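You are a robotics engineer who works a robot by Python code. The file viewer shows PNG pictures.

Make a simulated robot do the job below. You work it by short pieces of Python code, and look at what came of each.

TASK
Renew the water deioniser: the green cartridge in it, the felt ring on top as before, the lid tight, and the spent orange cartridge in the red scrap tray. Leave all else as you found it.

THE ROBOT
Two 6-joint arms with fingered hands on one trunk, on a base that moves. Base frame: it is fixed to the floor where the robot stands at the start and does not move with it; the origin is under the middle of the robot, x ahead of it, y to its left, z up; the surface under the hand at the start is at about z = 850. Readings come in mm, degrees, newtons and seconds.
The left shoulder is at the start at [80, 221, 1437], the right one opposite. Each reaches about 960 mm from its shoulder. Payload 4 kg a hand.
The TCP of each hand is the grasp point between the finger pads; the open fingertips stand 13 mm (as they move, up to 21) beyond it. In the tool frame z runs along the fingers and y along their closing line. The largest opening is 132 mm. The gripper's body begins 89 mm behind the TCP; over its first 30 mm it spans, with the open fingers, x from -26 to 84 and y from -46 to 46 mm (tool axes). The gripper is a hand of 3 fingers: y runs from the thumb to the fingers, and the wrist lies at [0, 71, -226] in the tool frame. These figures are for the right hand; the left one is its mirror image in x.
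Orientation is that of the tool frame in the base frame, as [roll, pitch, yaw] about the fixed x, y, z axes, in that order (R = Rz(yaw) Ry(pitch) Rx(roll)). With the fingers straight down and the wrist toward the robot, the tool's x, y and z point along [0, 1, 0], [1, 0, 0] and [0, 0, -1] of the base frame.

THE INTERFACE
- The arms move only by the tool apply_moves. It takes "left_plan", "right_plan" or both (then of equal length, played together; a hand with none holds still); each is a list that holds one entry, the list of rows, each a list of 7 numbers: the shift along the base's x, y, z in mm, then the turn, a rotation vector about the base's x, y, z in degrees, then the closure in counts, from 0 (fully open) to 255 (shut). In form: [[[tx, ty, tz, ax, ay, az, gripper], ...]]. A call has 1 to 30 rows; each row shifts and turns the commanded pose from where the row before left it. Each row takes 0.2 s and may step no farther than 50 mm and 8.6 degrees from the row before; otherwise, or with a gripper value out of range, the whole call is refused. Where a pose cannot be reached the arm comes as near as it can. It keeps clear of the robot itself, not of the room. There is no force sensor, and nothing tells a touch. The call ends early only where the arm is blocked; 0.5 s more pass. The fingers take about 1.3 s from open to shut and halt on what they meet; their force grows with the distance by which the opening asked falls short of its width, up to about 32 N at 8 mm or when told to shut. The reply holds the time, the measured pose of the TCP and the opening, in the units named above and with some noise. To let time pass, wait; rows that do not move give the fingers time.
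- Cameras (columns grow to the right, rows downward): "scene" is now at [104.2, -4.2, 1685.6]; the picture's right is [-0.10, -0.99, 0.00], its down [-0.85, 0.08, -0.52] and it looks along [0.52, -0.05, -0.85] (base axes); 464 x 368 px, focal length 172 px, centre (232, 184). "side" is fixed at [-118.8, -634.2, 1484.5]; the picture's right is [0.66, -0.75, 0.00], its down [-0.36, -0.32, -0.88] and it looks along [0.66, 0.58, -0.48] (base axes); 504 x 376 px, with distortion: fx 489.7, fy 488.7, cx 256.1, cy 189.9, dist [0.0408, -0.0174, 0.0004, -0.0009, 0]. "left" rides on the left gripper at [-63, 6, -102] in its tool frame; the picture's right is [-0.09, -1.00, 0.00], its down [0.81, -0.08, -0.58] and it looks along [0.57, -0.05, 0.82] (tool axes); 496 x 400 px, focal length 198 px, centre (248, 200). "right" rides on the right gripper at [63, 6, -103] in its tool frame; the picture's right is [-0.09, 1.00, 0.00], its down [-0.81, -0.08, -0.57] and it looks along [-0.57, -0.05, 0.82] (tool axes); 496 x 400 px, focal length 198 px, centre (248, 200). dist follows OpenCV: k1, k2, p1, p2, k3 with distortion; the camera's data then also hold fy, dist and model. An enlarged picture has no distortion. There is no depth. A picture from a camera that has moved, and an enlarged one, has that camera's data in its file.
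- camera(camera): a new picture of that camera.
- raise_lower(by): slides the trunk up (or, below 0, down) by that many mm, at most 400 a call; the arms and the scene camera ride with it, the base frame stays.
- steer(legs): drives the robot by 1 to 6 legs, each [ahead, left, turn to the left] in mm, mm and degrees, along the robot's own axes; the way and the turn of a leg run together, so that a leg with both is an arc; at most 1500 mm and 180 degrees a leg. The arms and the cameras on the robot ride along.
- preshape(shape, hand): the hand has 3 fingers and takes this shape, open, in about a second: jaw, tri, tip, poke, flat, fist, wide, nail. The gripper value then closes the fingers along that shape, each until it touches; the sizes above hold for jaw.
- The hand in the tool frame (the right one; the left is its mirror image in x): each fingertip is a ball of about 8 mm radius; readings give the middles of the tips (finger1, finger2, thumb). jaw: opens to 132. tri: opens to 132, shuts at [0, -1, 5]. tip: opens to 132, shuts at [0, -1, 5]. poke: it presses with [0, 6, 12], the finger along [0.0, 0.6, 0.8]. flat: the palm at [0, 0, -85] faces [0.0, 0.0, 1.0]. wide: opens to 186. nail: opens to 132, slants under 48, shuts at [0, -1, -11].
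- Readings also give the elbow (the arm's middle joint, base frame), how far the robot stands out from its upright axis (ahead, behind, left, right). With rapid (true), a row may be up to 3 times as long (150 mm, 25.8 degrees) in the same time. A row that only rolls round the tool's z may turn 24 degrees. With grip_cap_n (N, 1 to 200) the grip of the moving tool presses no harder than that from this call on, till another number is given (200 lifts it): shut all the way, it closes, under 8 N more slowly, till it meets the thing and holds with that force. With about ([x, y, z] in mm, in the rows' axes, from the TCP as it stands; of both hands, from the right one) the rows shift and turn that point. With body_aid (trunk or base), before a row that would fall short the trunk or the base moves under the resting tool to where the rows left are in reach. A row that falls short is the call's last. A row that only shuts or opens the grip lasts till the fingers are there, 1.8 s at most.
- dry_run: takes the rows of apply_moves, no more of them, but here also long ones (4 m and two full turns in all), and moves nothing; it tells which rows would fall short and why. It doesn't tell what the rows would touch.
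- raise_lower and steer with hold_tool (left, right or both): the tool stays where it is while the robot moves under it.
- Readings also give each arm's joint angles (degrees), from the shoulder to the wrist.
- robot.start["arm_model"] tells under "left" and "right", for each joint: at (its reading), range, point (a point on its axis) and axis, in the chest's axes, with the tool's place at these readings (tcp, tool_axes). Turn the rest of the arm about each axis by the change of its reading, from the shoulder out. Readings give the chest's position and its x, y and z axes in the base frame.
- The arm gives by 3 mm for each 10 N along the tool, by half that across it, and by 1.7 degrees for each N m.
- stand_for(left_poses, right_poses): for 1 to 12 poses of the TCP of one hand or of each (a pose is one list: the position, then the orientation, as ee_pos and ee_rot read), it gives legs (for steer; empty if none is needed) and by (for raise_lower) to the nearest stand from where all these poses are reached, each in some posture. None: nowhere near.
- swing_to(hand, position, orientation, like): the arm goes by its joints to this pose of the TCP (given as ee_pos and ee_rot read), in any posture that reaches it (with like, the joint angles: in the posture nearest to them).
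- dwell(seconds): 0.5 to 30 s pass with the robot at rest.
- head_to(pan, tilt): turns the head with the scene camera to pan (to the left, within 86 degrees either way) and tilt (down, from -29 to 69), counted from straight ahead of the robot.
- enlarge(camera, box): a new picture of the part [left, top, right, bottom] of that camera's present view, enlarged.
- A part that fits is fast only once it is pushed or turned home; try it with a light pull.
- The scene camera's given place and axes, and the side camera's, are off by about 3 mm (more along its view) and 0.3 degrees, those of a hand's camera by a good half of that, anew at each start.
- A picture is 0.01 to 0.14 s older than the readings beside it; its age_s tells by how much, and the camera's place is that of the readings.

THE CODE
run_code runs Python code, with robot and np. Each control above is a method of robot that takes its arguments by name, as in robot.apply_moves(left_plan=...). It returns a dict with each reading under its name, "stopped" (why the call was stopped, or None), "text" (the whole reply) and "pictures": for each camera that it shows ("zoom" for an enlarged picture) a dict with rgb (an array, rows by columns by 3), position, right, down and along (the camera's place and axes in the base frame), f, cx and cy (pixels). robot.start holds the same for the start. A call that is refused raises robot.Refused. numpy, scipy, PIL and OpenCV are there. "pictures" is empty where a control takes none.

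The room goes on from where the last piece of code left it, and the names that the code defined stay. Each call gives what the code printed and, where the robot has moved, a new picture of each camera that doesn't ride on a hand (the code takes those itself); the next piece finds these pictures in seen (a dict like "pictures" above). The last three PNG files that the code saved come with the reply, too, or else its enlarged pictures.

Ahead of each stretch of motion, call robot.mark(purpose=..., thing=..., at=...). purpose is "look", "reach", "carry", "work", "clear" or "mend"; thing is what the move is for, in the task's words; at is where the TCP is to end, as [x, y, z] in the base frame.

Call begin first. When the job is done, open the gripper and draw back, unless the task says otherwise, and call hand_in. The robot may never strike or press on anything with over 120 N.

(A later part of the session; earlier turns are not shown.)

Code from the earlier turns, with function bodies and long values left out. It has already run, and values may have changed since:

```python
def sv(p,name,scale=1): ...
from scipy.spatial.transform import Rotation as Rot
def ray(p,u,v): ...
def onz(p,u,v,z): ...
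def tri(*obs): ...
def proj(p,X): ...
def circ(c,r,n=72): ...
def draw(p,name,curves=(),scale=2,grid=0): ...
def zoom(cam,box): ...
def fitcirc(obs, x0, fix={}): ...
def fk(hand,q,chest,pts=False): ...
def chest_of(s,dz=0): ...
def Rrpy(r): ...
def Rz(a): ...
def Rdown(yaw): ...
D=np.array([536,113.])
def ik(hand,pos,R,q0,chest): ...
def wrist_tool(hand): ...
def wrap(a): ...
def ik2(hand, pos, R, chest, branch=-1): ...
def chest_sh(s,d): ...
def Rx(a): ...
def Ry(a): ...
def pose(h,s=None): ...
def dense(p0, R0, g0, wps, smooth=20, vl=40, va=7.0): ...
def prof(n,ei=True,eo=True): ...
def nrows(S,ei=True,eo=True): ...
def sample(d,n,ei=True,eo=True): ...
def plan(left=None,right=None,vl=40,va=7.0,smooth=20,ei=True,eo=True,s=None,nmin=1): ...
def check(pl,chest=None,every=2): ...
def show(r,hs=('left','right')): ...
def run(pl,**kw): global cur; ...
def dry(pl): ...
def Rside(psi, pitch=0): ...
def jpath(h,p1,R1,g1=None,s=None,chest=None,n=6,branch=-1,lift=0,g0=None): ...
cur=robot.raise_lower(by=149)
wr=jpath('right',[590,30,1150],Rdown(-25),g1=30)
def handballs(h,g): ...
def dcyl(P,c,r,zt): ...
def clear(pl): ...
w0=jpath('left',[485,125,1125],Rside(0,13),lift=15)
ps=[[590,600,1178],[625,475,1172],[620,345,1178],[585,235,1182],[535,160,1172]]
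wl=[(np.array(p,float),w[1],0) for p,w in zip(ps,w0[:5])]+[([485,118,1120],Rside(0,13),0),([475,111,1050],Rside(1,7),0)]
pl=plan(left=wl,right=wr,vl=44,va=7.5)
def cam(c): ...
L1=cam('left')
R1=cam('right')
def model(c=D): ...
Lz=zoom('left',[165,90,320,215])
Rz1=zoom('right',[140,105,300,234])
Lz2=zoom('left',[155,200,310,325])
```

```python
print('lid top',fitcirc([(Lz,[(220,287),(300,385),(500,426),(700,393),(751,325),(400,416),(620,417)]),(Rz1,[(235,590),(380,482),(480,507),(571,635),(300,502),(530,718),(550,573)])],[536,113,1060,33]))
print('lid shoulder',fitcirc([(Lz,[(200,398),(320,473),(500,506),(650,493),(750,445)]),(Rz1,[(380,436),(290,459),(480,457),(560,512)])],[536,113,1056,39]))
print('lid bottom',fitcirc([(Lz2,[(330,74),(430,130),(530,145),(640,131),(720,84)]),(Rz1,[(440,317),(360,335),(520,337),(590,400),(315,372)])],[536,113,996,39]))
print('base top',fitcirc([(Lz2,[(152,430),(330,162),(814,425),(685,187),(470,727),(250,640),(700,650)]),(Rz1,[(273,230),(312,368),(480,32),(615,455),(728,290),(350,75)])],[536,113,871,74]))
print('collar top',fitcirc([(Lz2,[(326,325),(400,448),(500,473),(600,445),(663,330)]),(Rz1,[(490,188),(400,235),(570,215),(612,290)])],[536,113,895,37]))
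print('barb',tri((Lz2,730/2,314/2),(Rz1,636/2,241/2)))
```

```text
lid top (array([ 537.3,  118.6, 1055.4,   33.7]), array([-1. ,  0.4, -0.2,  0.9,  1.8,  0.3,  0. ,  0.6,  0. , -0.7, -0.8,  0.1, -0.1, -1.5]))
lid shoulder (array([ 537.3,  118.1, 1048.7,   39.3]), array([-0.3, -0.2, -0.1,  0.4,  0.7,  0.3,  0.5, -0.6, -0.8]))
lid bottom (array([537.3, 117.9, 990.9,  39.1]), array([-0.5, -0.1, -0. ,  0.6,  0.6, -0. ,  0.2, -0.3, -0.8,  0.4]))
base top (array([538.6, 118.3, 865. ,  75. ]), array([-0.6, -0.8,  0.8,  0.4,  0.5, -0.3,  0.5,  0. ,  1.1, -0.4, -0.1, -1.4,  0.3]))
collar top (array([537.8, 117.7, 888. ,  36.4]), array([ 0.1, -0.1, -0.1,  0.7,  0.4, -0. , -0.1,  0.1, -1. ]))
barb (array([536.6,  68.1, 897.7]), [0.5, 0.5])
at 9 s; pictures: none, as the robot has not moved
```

```python
D=np.array([537.5,118.]);TZ=849
OBS={'deion':(D,39.5,1079),'glass':([378.5,324],82,1029),'green':([646,558],26,1030)}
def model(c=None):
    c=D if c is None else c
    return [circ([*c,1055.4],33.7),circ([*c,1048.7],39.3),circ([*c,991],39.2),circ([*c,888],36.4),circ([*c,865],75)]
p,R=pose('right')
for z in (1020,1025,1030,1036):
    rows=[[*(np.array([*D,z])-p),*np.degrees(Rot.from_matrix(Rdown(-43)@R.T).as_rotvec()),30]]+[[0,0,0,0,0,20,30]]*17
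    print(z,robot.dry_run(right_plan=[[list(map(float,r)) for r in rows]])['text'])
    print([(int(o[0][3]),int(o[0][5]),float(o[1]),int(o[0][6])) for o in [ik2('right',[*D,z],Rdown(y),chest_of(cur)) for y in (-43,70,100,125,150,180,297)]])
```

```text
1020 right hand would fall short: row 10 (row 10: the arm is stretched; short by 2.0 mm and 20.0 degrees; another posture of the arm reaches the last pose; with body_aid the robot looks for a place from which the rows are in reach)
right fingertips at the last pose, as now bent (base frame): [[484.0, 78.0, 1015.0], [473.0, 100.0, 1015.0], [598.0, 149.0, 1017.0]]
[(77, -57, 0.0, 165), (38, -106, 0.0, 53), (12, -105, 0.7, 22), (12, -108, 6.5, 1), (12, -105, 1.9, -20), (36, -107, 0.0, -50), (77, -57, 0.0, -167)]
1025 every row is in reach
right fingertips at the last pose, as now bent (base frame): [[484.0, 78.0, 1020.0], [473.0, 100.0, 1020.0], [598.0, 149.0, 1022.0]]
[(78, -58, 0.0, 165), (39, -107, 0.0, 53), (19, -109, 0.0, 23), (12, -108, 4.2, 1), (16, -108, 0.0, -20), (38, -108, 0.0, -51), (78, -58, 0.0, -167)]
1030 every row is in reach
right fingertips at the last pose, as now bent (base frame): [[484.0, 78.0, 1025.0], [473.0, 100.0, 1025.0], [598.0, 149.0, 1027.0]]
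[(79, -59, 0.0, 166), (41, -108, 0.0, 54), (24, -112, 0.0, 24), (12, -109, 1.9, 1), (22, -111, 0.0, -21), (39, -109, 0.0, -51), (79, -59, 0.0, -167)]
1036 every row is in reach
right fingertips at the last pose, as now bent (base frame): [[484.0, 78.0, 1031.0], [473.0, 100.0, 1031.0], [598.0, 149.0, 1033.0]]
[(79, -60, 0.0, 166), (43, -109, 0.0, 55), (27, -114, 0.0, 25), (17, -112, 0.0, 1), (26, -114, 0.0, -22), (41, -110, 0.0, -52), (80, -60, 0.0, -167)]
at 9 s; pictures: scene, side
```

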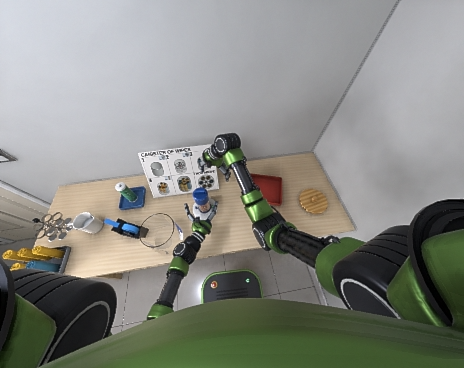

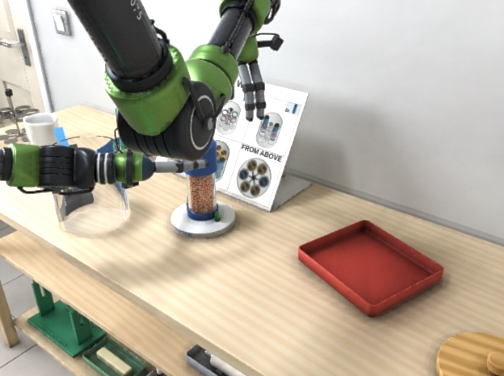

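```python
wl=[([500,114.5,985],Rside(3,3),0),([*D,938],Rside(5,0),35)]
wr=[([*D,1118],Rdown(-43),46)]
pl=plan(left=wl,right=wr,vl=25,va=6);check(pl,every=3);clear(pl);dry(pl)
```

```text
left 9 rows
   0 [ 473.   109.9 1053.4] W [ 248.1  176.7 1082.3] [-14.2 -26.5   0.   96.9 116.6 -28.1 -27.2] 0.0 40
   3 [ 485.3  112.  1022.5] W [ 258.4  175.1 1043.7] [-13.9 -22.2   0.   86.9 128.2 -31.5 -40.9] 0.0 36
   6 [516.9 116.1 964.2] W [287.1 171.2 970.8] [-13.1 -10.7   0.   63.  144.4 -42.1 -61.4] 0.0 20
   9 [537.5 118.  938. ] W [306.6 168.7 938. ] [-12.6  -2.3   0.   46.5 150.1 -49.7 -69.5] 0.0 14
right 9 rows
   0 [ 585.6   27.9 1151.4] W [ 555.9  -35.4 1377.3] [-21.3  24.6   0.   91.6  26.4 -85.7 141.3] 0.0 29
   3 [ 573.6   50.4 1143.1] W [ 538.9  -10.6 1368.8] [-24.6  23.2   0.   92.1  22.3 -82.1 147.5] 0.0 24
   6 [ 549.5   95.5 1126.3] W [ 505.6   40.3 1352. ] [-31.5  21.6   0.   91.7  13.1 -75.6 161. ] 0.0 11
   9 [ 537.5  118.  1118. ] W [ 489.3   66.2 1343.6] [-35.   21.3   0.   90.7   8.1 -72.9 168.3] 0.0 4
left {'deion': (15, 9), 'glass': (21, 9), 'green': (355, 9), 'table': (21, 9), 'sign': (132, 9)}
right {'deion': (32, 9), 'glass': (186, 9), 'green': (374, 9), 'table': (255, 9), 'sign': (190, 0)}
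hands 95 9
every row is in reach
left fingertips at the last pose, as now bent (base frame): [[536.0, 192.0, 949.0], [536.0, 192.0, 925.0], [548.0, 43.0, 937.0]]
right fingertips at the last pose, as now bent (base frame): [[501.0, 62.0, 1113.0], [484.0, 79.0, 1113.0], [584.0, 167.0, 1114.0]]
at 9 s; pictures: scene, side
```

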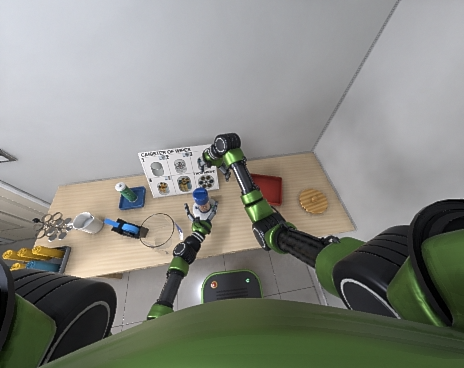

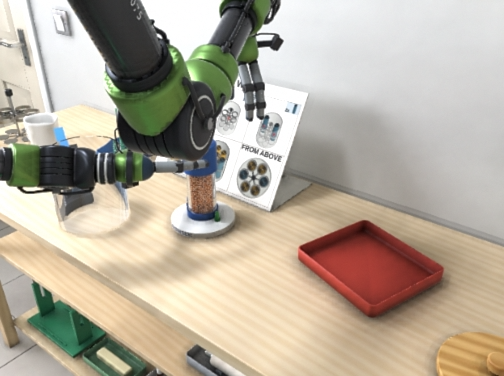

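```python
run(pl)
L2=cam('left');R2=cam('right');draw(L2,'a.png',model());draw(R2,'b.png',model())
draw(zoom('side',[20,60,280,254]),'c.png')
```

```text
t 11.3 stopped None trunk [-839.0, 1.0]
  left [537.9, 118.0, 937.9] [-31.7, 89.7, -26.7] open 114.5 q [-13.2, -2.9, 0.0, 47.2, 151.0, -49.8, -70.3]
  right [537.6, 117.4, 1117.7] [180.0, -0.4, -43.1] open 109.1 q [-35.4, 20.6, 0.0, 92.3, 7.3, -73.4, 168.8]
at 11 s; pictures: scene, side, a.png, b.png, c.png
```

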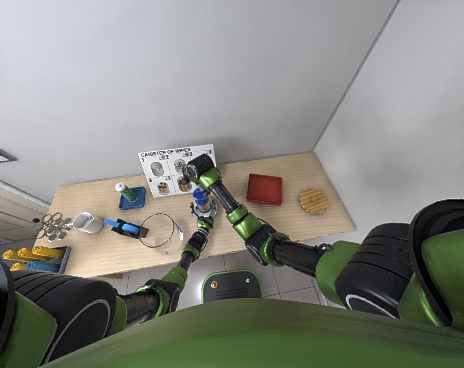

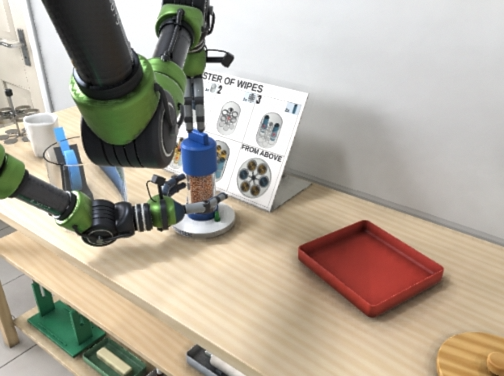

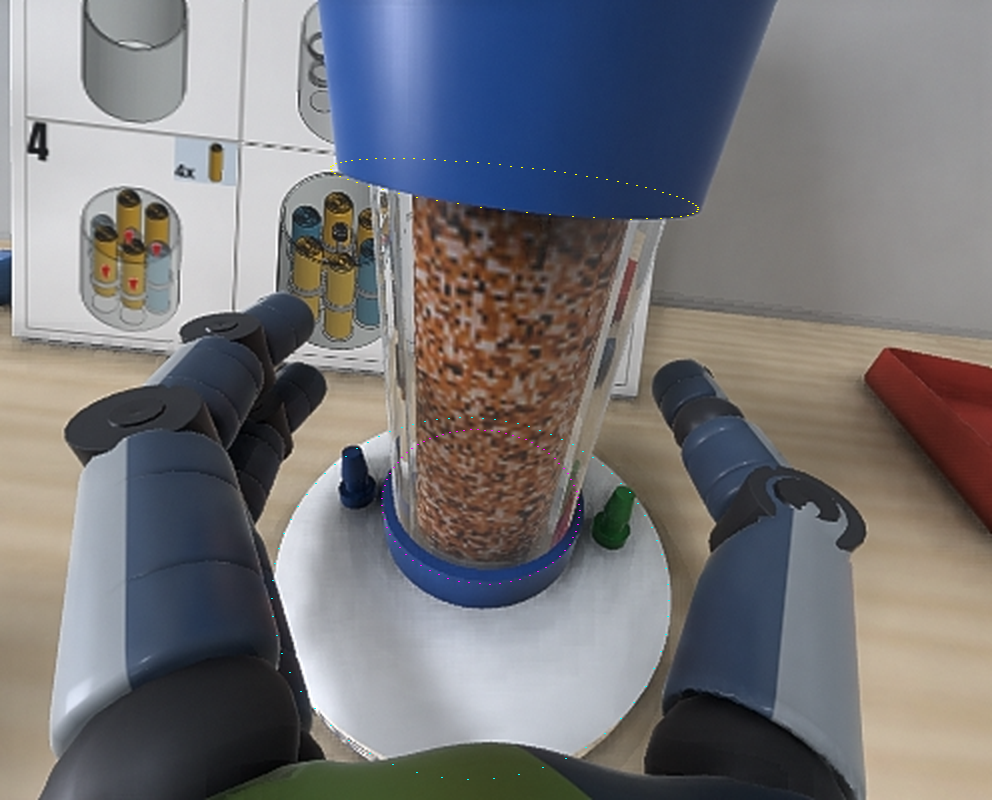

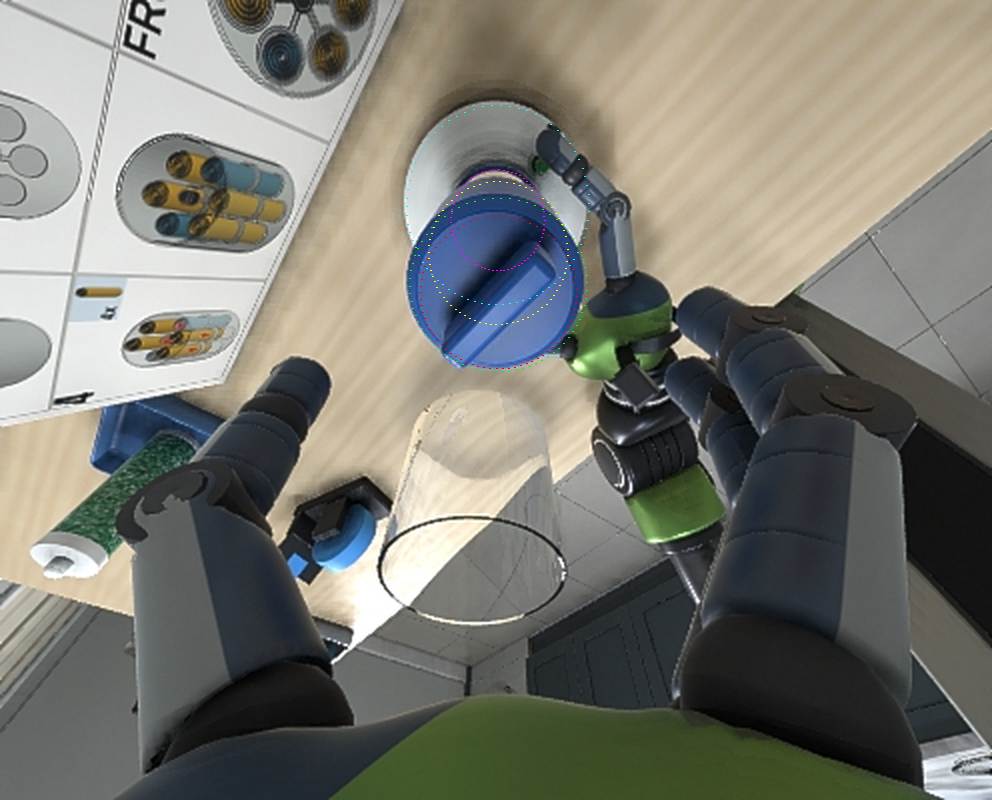

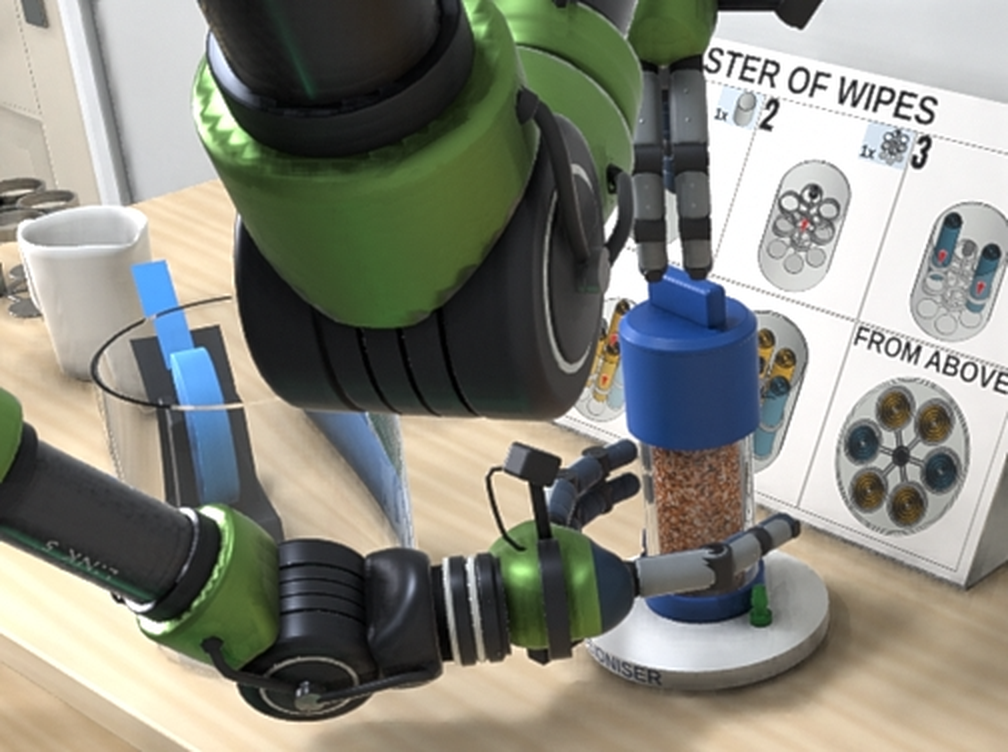

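```python
robot.mark(purpose='reach',thing='lid',at=[*D,1033])
pl=plan(right=[([*D,1033],Rdown(-43),46)],vl=25)
rr=pl['right'][0];n=len(rr)
lr=[[0,0,0,0,0,0,int(min(255,35+(i+1)*40))] for i in range(n)]
rr=rr+[[0,0,0,0,0,0,255]];lr=lr+[[0,0,0,0,0,0,255]]
cur=robot.apply_moves(left_plan=[lr],right_plan=[rr]);G={'left':255,'right':255};show(cur)
print(cur['left_fingertips'],cur['right_fingertips'])
L3=cam('left');R3=cam('right');draw(L3,'a.png',model());draw(R3,'b.png',model())
draw(zoom('side',[120,90,290,250]),'c.png')
```

```text
t 15.7 stopped None trunk [-839.0, 1.0]
  left [538.0, 116.9, 937.1] [-52.6, 89.8, -47.3] open 58.6 q [-13.6, -2.9, 0.0, 47.4, 151.6, -49.5, -70.7]
  right [539.0, 121.0, 1032.4] [179.8, 0.3, -43.1] open 67.7 q [-35.2, 18.7, 0.0, 80.6, 8.9, -60.3, 166.6]
[[-12.3, 36.5, 5.1], [12.3, 36.9, 5.3], [0.5, -38.8, 2.4]] [[12.5, 43.7, 4.8], [-12.2, 42.6, 5.5], [-0.2, -42.3, 3.8]]
at 16 s; pictures: scene, side, a.png, b.png, c.png
```

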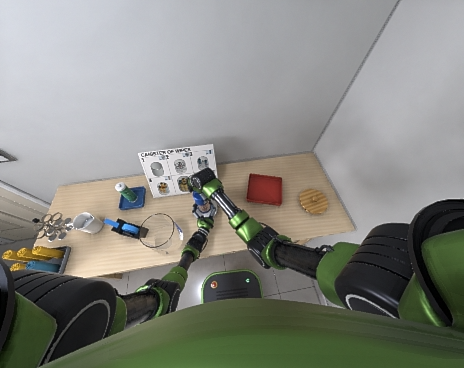

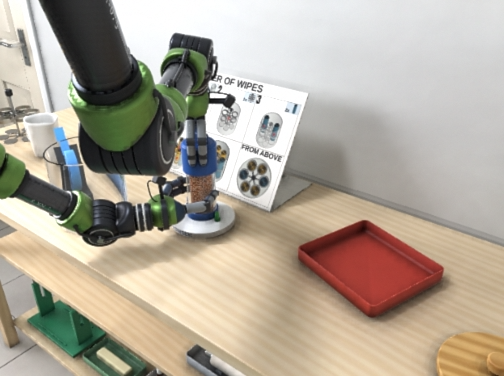

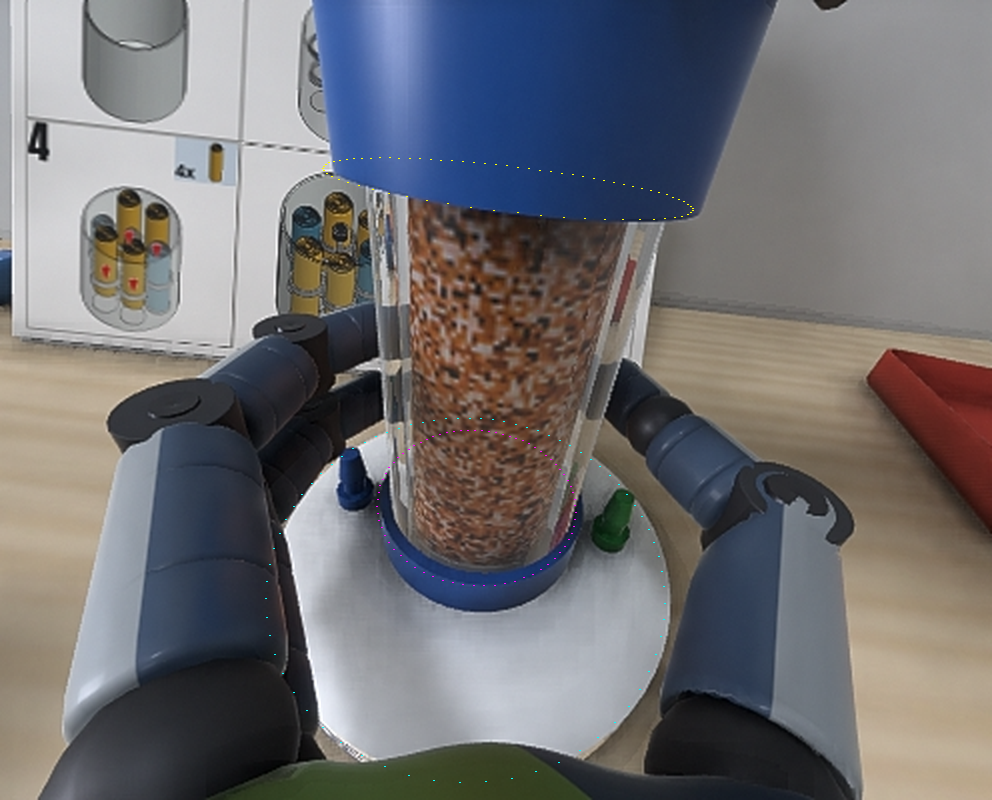

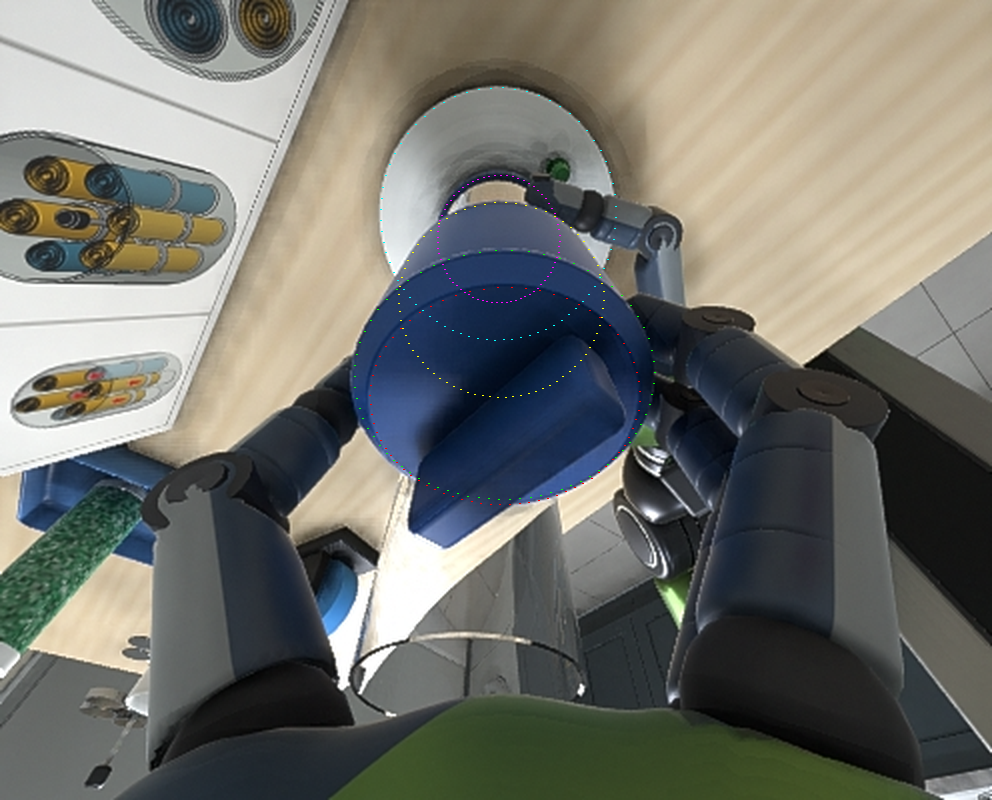

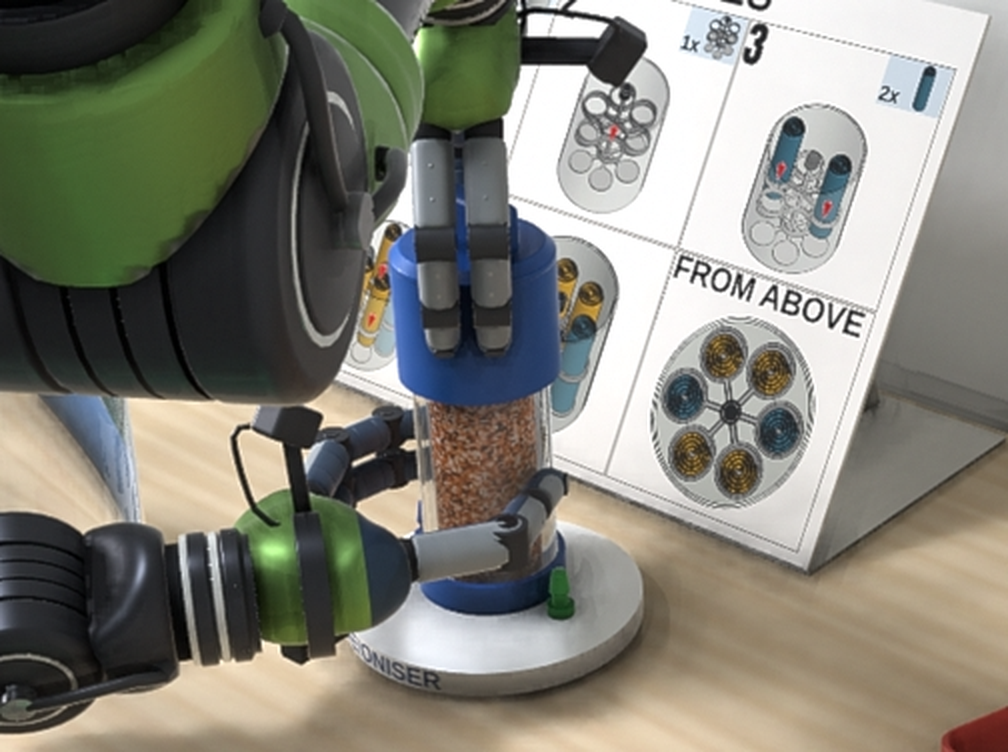

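```python
robot.mark(purpose='work',thing='unscrew the lid',at=[*D,1038])
ct=np.array([0.5,2.4,0])
cmd=np.array([*D,1033.]);yawc=-43.
def turn(y1,z1,n,ei=True,eo=True,g=255):
    global cmd,yawc,cur
    w=np.ones(n)
    if ei:w[0]=0.45;w[1]=0.8
    if eo:w[-1]=0.5
    t=np.cumsum(w)/w.sum();rows=[];p=cmd.copy();y=yawc;z0=cmd[2]
    off0=cmd-(np.array([*D,z0])-Rdown(yawc)@ct)
    for k,tt in enumerate(t):
        yy=yawc+(y1-yawc)*tt;pp=np.array([*D,z0+(z1-z0)*tt])-Rdown(yy)@ct+off0*max(0,1-(k+1)/2)
        rows.append([*map(float,pp-p),0,0,float(yy-y),g]);p=pp;y=yy
    r=robot.apply_moves(right_plan=[rows]);cur=r;cmd=p;yawc=y;show(r);print('cmd',cmd,yawc,'err',np.array(r['right_ee_pos'])-cmd)
    if r['stopped']:print(r['text'])
turn(42,1034,12)
L4=cam('left');R4=cam('right');draw(L4,'a.png',model());draw(R4,'b.png',model())
```

```text
t 18.6 stopped None trunk [-839.0, 1.0]
  left [537.9, 116.8, 937.1] [-52.6, 89.8, -47.3] open 58.5 q [-13.4, -2.9, 0.0, 47.3, 151.5, -49.5, -70.6]
  right [536.7, 117.0, 1033.6] [180.0, 0.5, 41.7] open 67.7 q [-29.8, 32.8, 0.0, 58.5, 39.4, -98.9, 81.8]
cmd [ 535.5  119.4 1034. ] 42.0 err [ 1.2 -2.4 -0.4]
at 19 s; pictures: scene, side, a.png, b.png
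```

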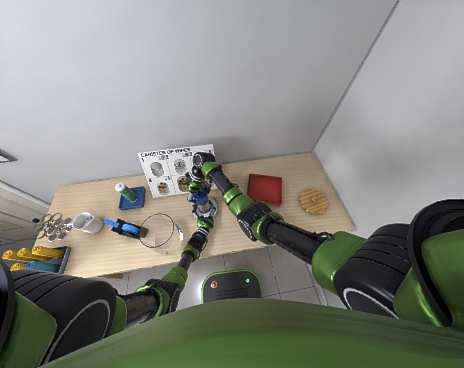

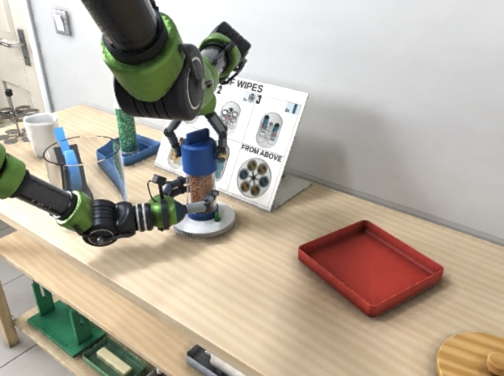

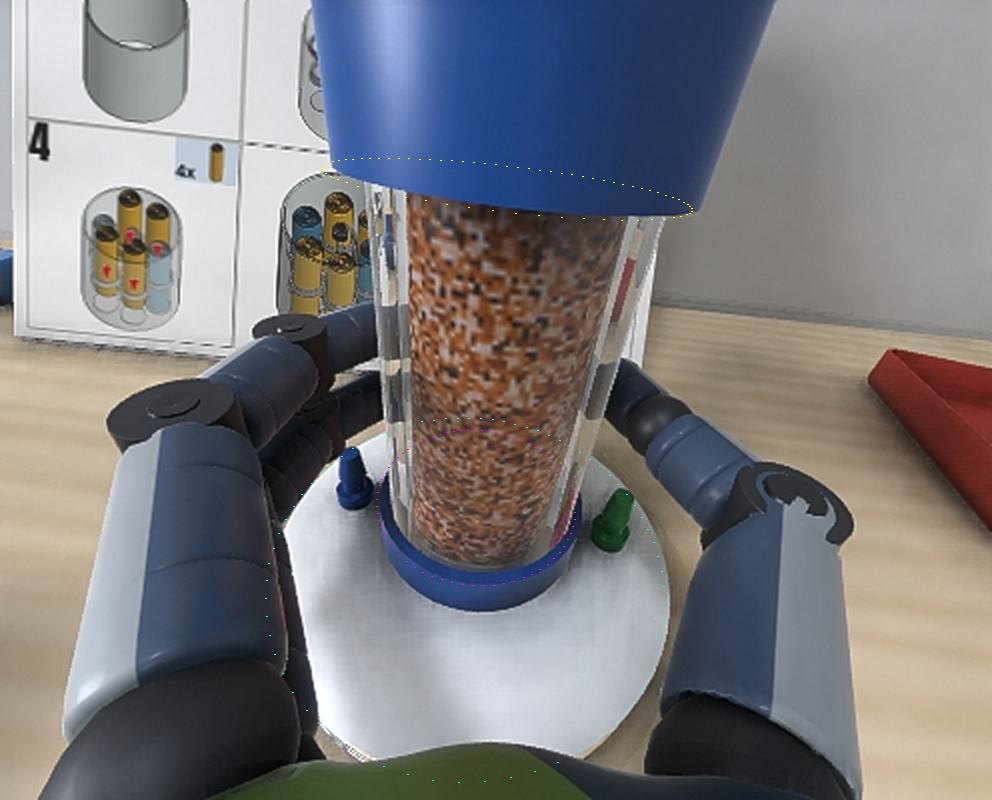

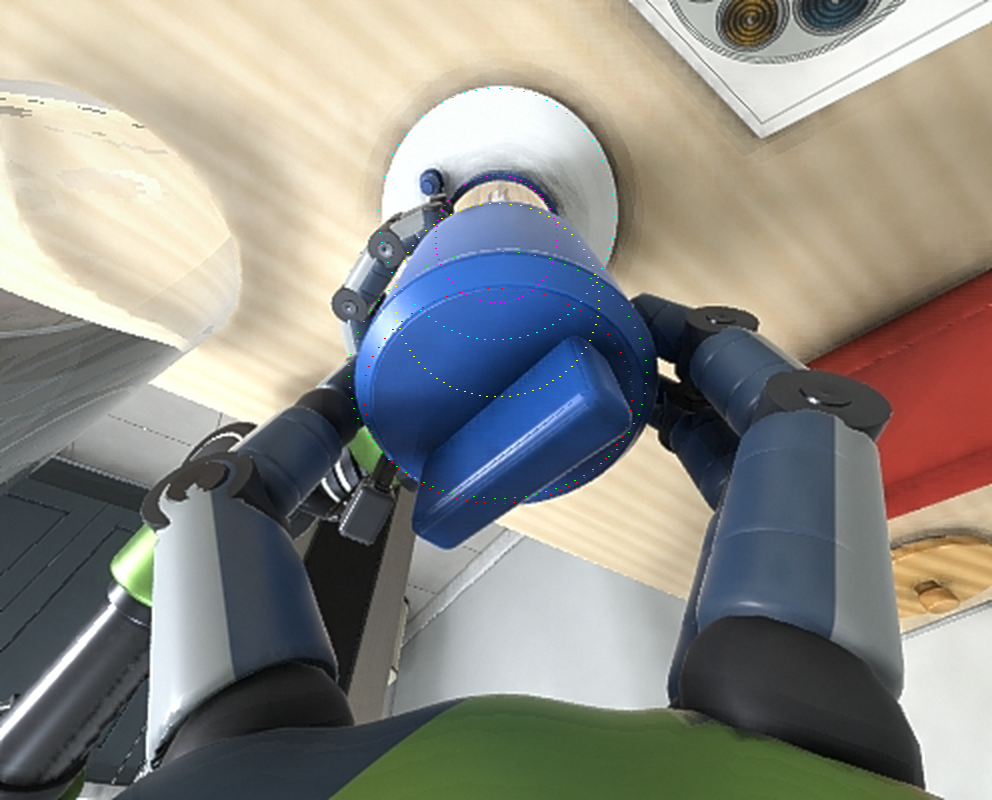

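```python
D=np.array([538.0,117.3])
turn(296,1038,30,ei=False,eo=False)
L5=cam('left');R5=cam('right');draw(L5,'a.png',model());draw(R5,'b.png',model())
```

```text
t 25.2 stopped None trunk [-839.0, 1.0]
  left [537.6, 117.9, 937.9] [-59.0, 89.9, -53.9] open 58.4 q [-13.4, -2.9, 0.0, 47.2, 151.2, -49.6, -70.4]
  right [538.3, 120.7, 1036.1] [179.8, 0.4, -64.0] open 67.2 q [-38.0, 18.9, 0.0, 80.8, -8.4, -60.6, -166.4]
cmd [ 539.9  118.8 1038. ] 296.0 err [-1.6  1.9 -1.9]
at 25 s; pictures: scene, side, a.png, b.png
```

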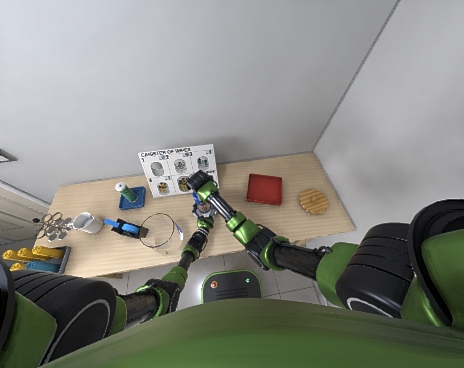

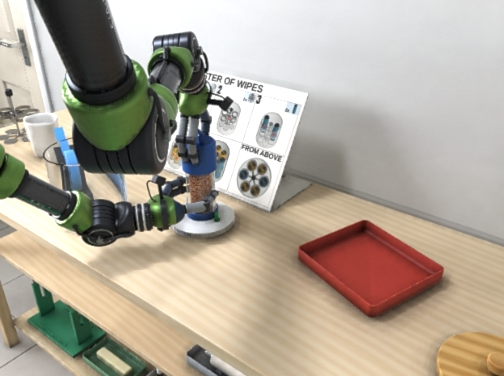

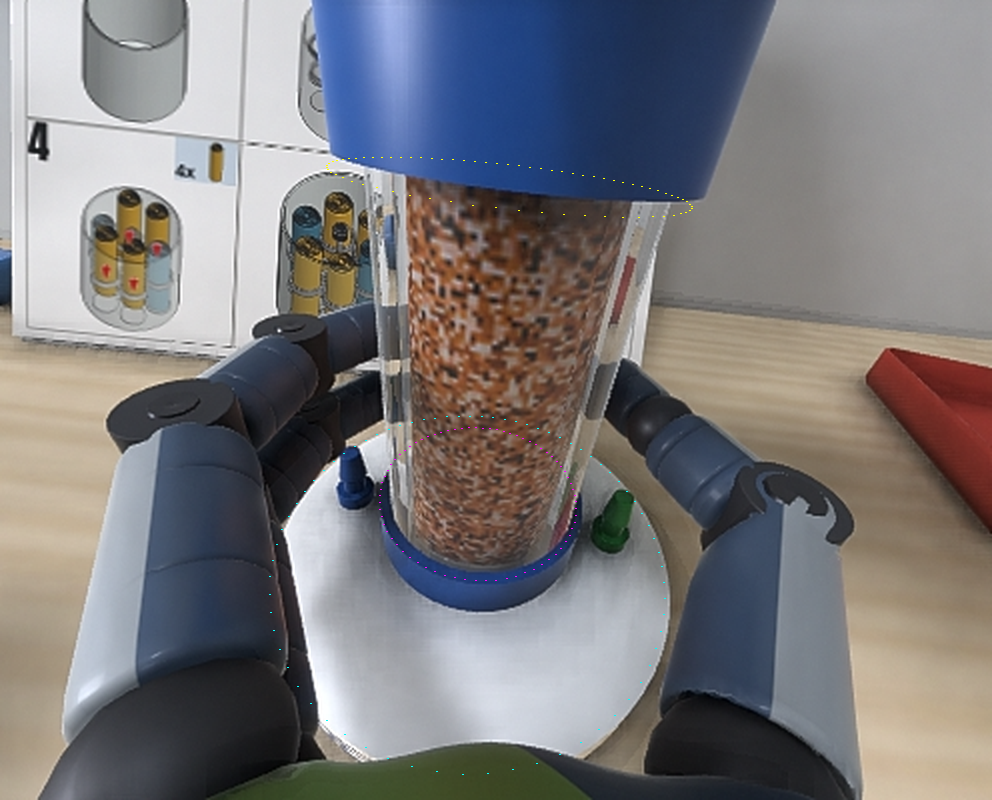

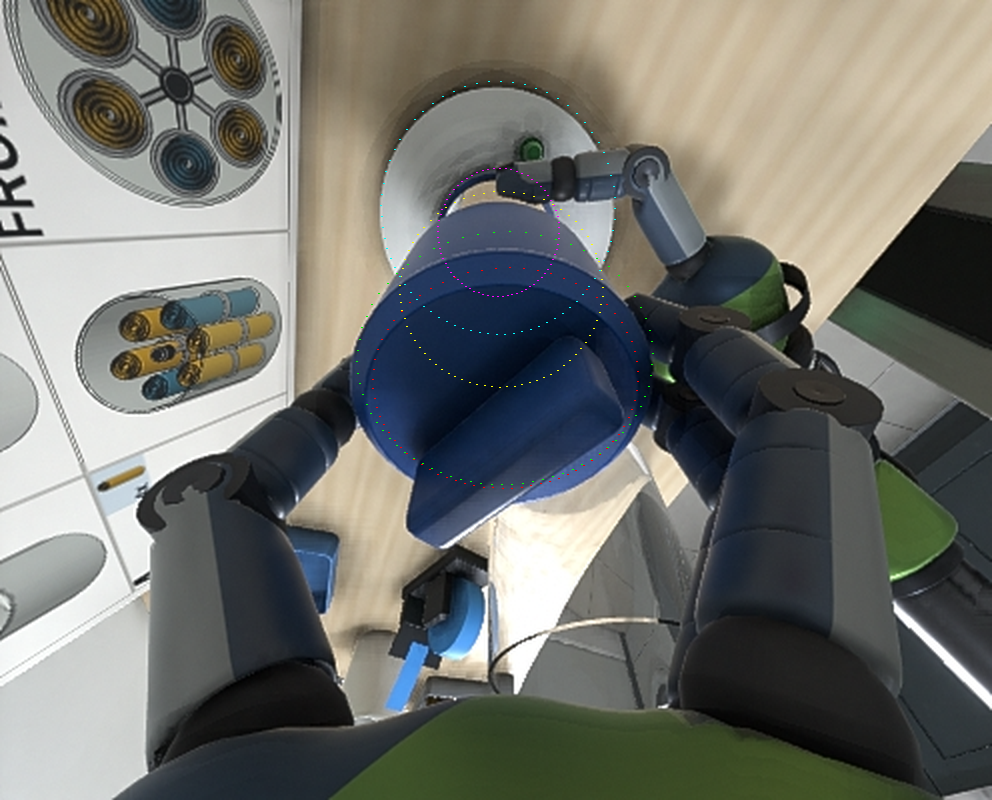

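```python
cur=robot.apply_moves(right_plan=[[[-0.8,0.9,1.5,0,0,0,255],[0,0,1.5,0,0,0,255]]]);cmd=cmd+[-0.8,0.9,3];show(cur);print(np.array(cur['right_ee_pos'])-cmd)
L6=cam('left');draw(L6,'a.png',model())
```

```text
t 25.8 stopped None trunk [-839.0, 1.0]
  left [537.7, 117.8, 937.9] [-59.0, 89.9, -53.9] open 58.4 q [-13.4, -2.9, 0.0, 47.3, 151.2, -49.6, -70.4]
  right [538.3, 120.7, 1036.3] [179.8, 0.4, -64.0] open 67.2 q [-38.0, 18.8, 0.0, 80.9, -8.4, -60.7, -166.4]
[-0.8  1.  -4.7]
at 26 s; pictures: scene, side, a.png
```

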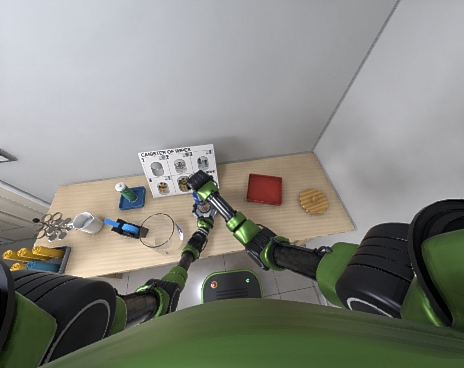

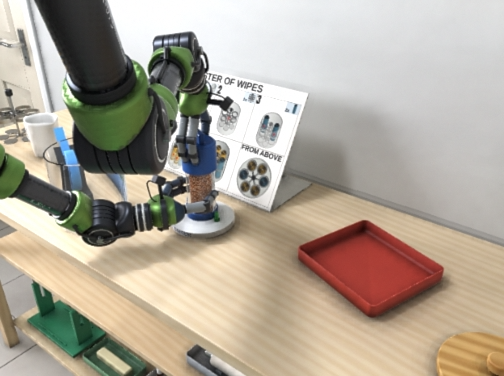

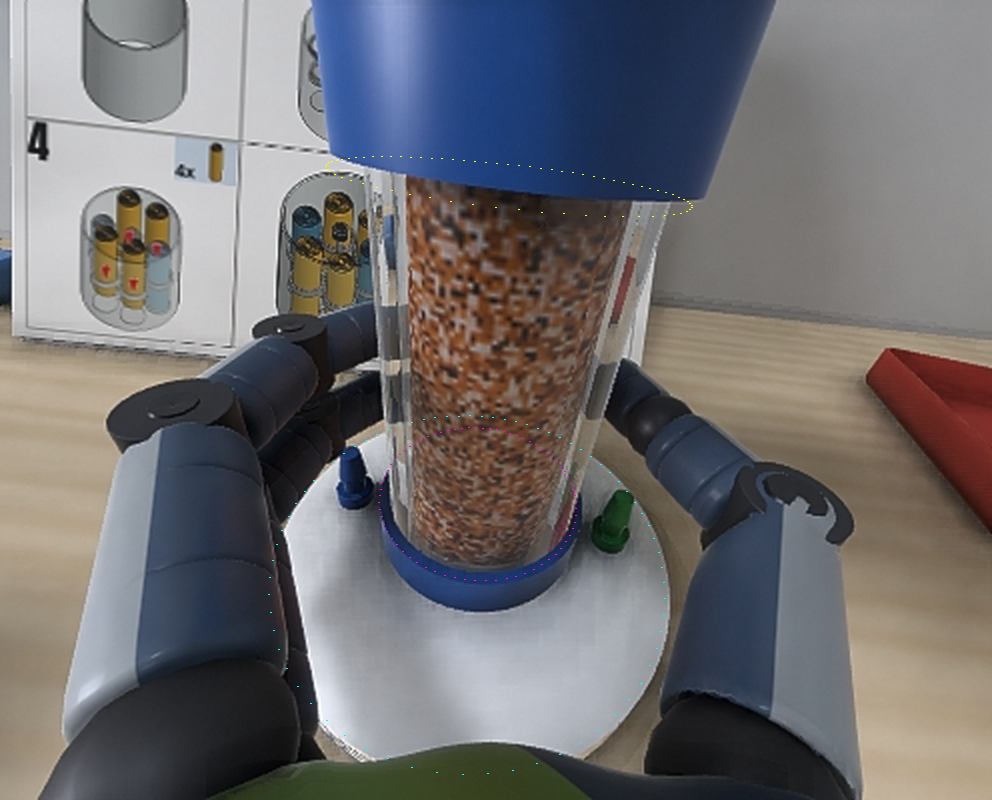

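```python
robot.mark(purpose='reach',thing='lid (new grip for the next stroke)',at=[539,118,1034])
D=np.array([539.,118.]);ct=np.array([0.3,1.3,0])
tgt=np.array([*D,1034.])-Rdown(80)@ct
d=tgt-cmd
rows=[[0,0,-4.5,0,0,0,255],[0,0,0,0,0,0,62],[float(d[0]),float(d[1]),float(d[2]+4.5),0,0,-8,62]]+[[0,0,0,0,0,-a,62] for a in [16]+[22]*8+[16]]+[[0,0,0,0,0,0,255]]
print(sum(r[5] for r in rows)); print(robot.dry_run(right_plan=[rows])['text'])
cur=robot.apply_moves(right_plan=[rows]);cmd=tgt;yawc=80.;show(cur);print(np.array(cur['right_ee_pos'])-cmd)
R6=cam('right');draw(R6,'a.png',model())
```

```text
-216
every row is in reach
right fingertips at the last pose, as now bent (base frame): [[583.0, 123.0, 1028.0], [578.0, 100.0, 1029.0], [496.0, 127.0, 1031.0]]
t 31.4 stopped None trunk [-839.0, 1.0]
  left [537.6, 117.9, 937.9] [-59.0, 89.9, -53.9] open 58.4 q [-13.4, -3.0, 0.0, 47.4, 151.2, -49.6, -70.4]
  right [539.6, 119.0, 1032.3] [-179.7, 0.6, 80.1] open 68.0 q [-32.0, 43.5, 0.0, 39.5, 27.5, -112.7, 46.0]
[ 1.9  1.1 -1.7]
at 31 s; pictures: scene, side, a.png
```

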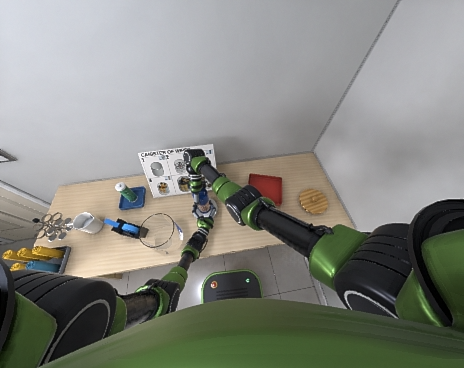

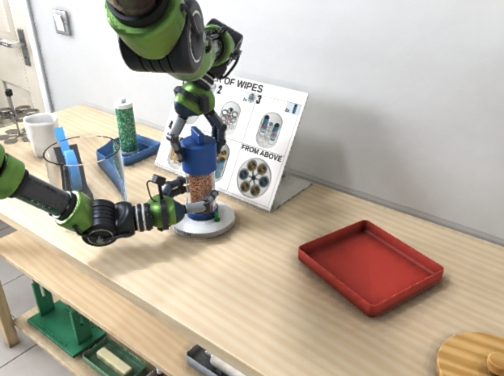

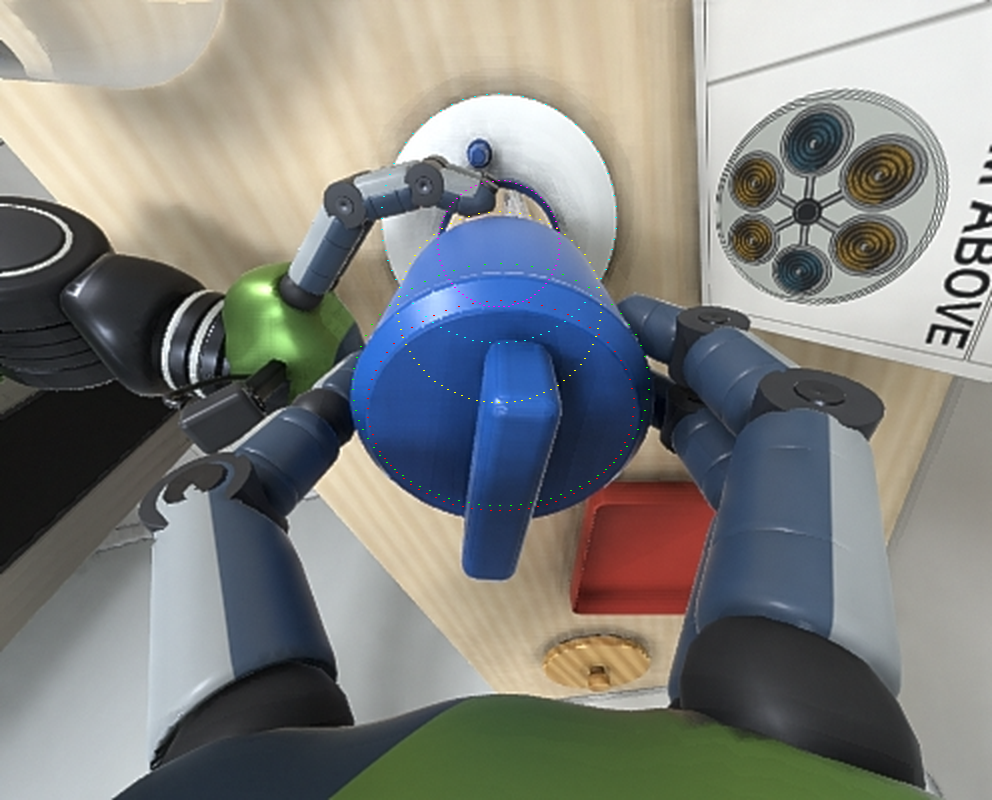

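```python
robot.mark(purpose='work',thing='unscrew the lid',at=[*D,1038])
turn(215,1038,18)
L7=cam('left');draw(L7,'a.png',model())
```

```text
t 35.5 stopped None trunk [-839.0, 1.0]
  left [537.7, 117.9, 937.9] [-59.0, 89.9, -53.9] open 58.4 q [-13.3, -2.9, 0.0, 47.3, 151.2, -49.6, -70.4]
  right [539.2, 116.6, 1034.1] [-179.8, -0.2, -145.5] open 67.6 q [-43.6, 32.0, 0.0, 59.8, -40.0, -97.2, -84.3]
cmd [ 540.   117.1 1038. ] 215.0 err [-0.8 -0.5 -3.9]
at 35 s; pictures: scene, side, a.png
```

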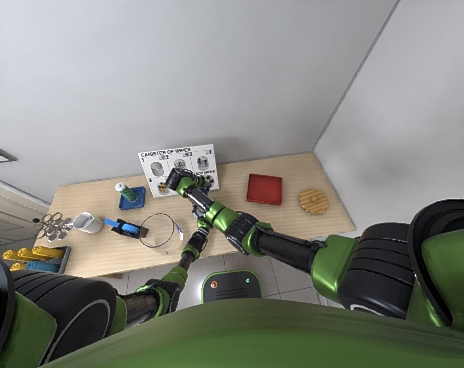

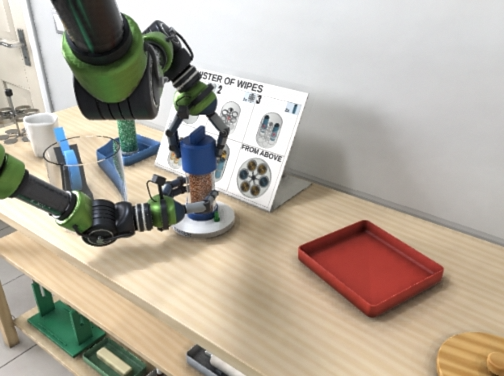

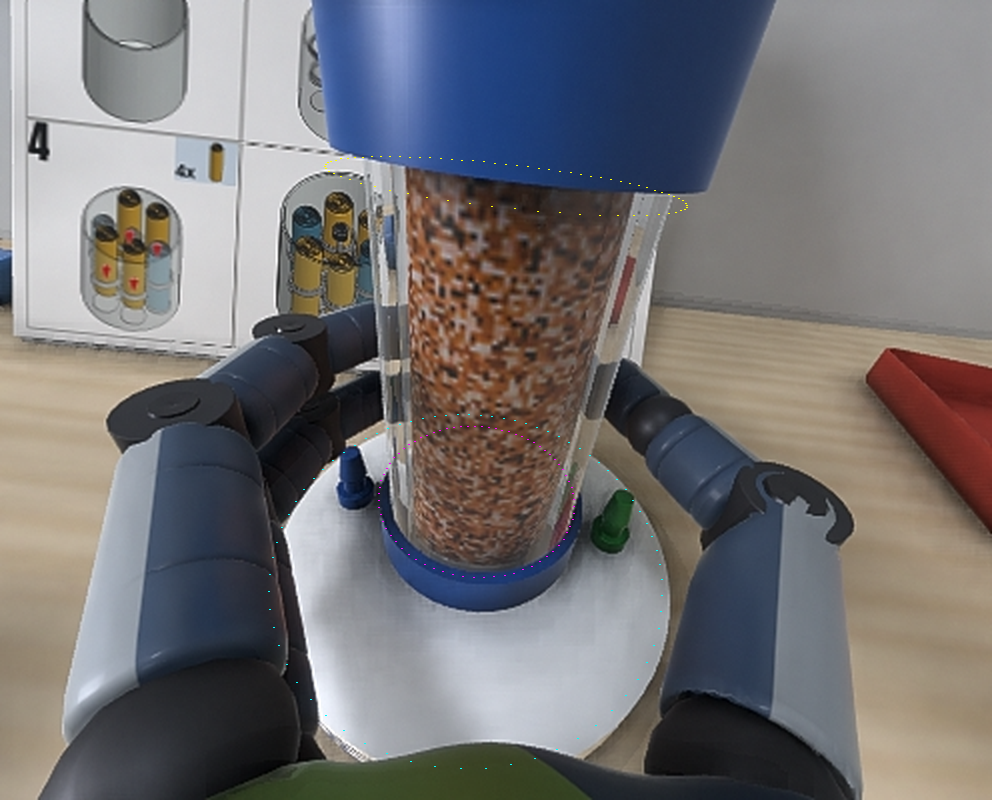

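```python
turn(297,1039.5,11)
L8=cam('left');draw(L8,'a.png',model())
```

```text
t 38.2 stopped None trunk [-839.0, 1.0]
  left [537.7, 118.1, 937.8] [-59.0, 89.9, -53.9] open 58.4 q [-13.2, -3.0, 0.0, 47.4, 151.0, -49.6, -70.3]
  right [541.0, 117.9, 1035.5] [179.7, -0.2, -63.2] open 67.8 q [-37.8, 18.7, 0.0, 80.9, -8.2, -60.5, -167.5]
cmd [ 540.   118.9 1039.5] 297.0 err [ 1. -1. -4.]
at 38 s; pictures: scene, side, a.png
```

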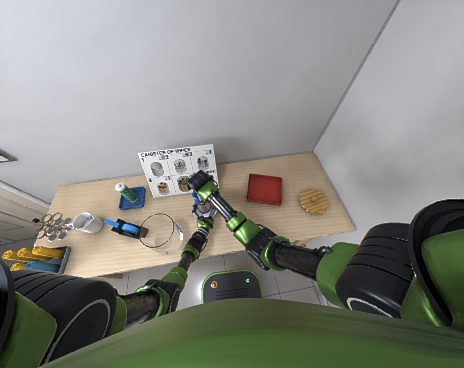

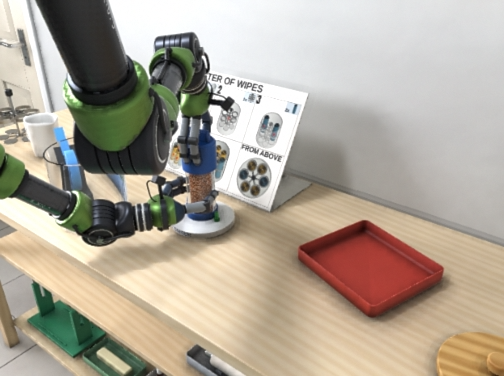

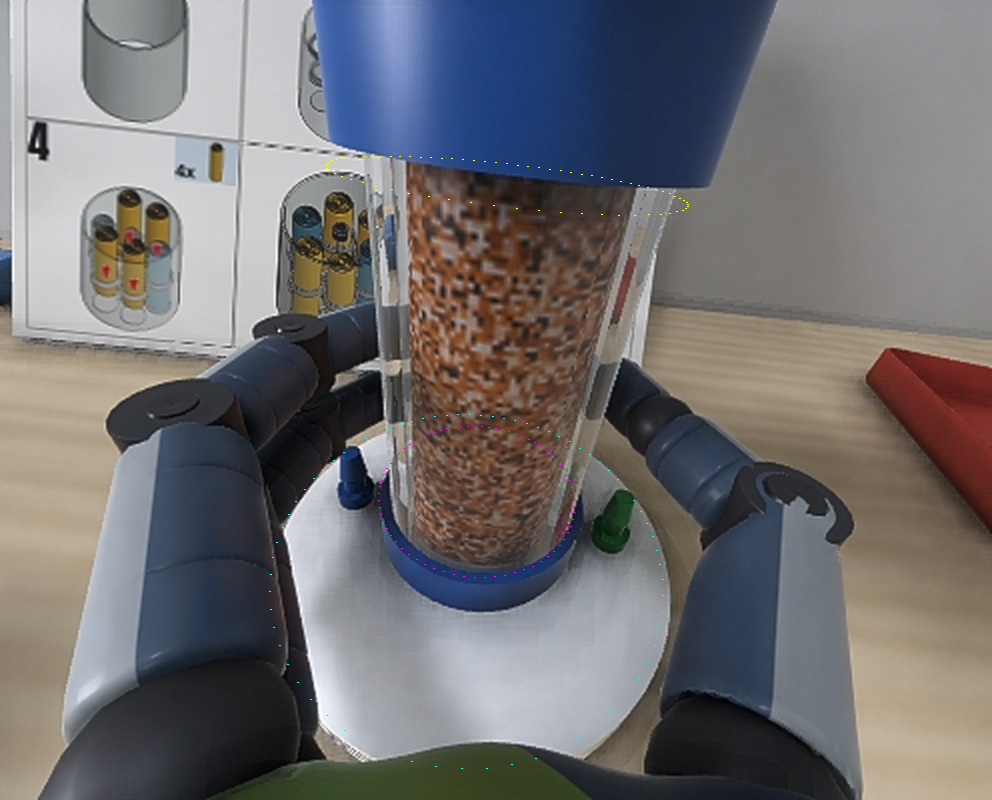

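```python
robot.mark(purpose='reach',thing='lid (new grip for the next stroke)',at=[539,118,1033])
D=np.array([539.,118.]);ct=np.array([0.3,1.3,0])
tgt=np.array([*D,1033.])-Rdown(-43)@ct
d=tgt-cmd
rows=[[0,0,-3.5,0,0,0,255],[0,0,0,0,0,0,62],[float(d[0]),float(d[1]),float(d[2]+3.5),0,0,-8,62]]+[[0,0,0,0,0,-a,62] for a in [17]+[23]*13+[16]]+[[0,0,0,0,0,0,255]]
print(sum(r[5] for r in rows)); t=robot.dry_run(right_plan=[rows])['text'];print(t)
assert 'every row' in t
cur=robot.apply_moves(right_plan=[rows]);cmd=tgt;yawc=-43.;show(cur);print(np.array(cur['right_ee_pos'])-cmd)
R7=cam('right');draw(R7,'b.png',model())
robot.mark(purpose='work',thing='unscrew the lid',at=[*D,1038])
turn(47,1037,12)
L9=cam('left');draw(L9,'a.png',model())
```

```text
-340
every row is in reach
right fingertips at the last pose, as now bent (base frame): [[521.0, 82.0, 1027.0], [502.0, 97.0, 1027.0], [570.0, 152.0, 1029.0]]
t 45.3 stopped None trunk [-839.0, 1.0]
  left [537.7, 118.4, 937.8] [-59.0, 89.9, -54.0] open 58.4 q [-13.2, -2.8, 0.0, 46.9, 151.0, -49.9, -70.4]
  right [540.2, 120.2, 1030.6] [179.9, 0.1, -43.0] open 68.3 q [-35.2, 18.9, 0.0, 79.8, 8.8, -59.7, 166.4]
[ 0.5  1.  -2.4]
t 48.3 stopped None trunk [-839.0, 1.0]
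  left [537.7, 118.2, 937.9] [-59.0, 89.9, -53.9] open 58.4 q [-13.3, -2.8, 0.0, 47.0, 151.2, -49.9, -70.5]
  right [536.4, 118.5, 1033.5] [-179.8, 0.8, 47.0] open 68.0 q [-30.0, 34.4, 0.0, 55.6, 38.6, -101.2, 77.1]
cmd [ 537.8  118.7 1037. ] 47.0 err [-1.4 -0.2 -3.5]
at 48 s; pictures: scene, side, b.png, a.png
```

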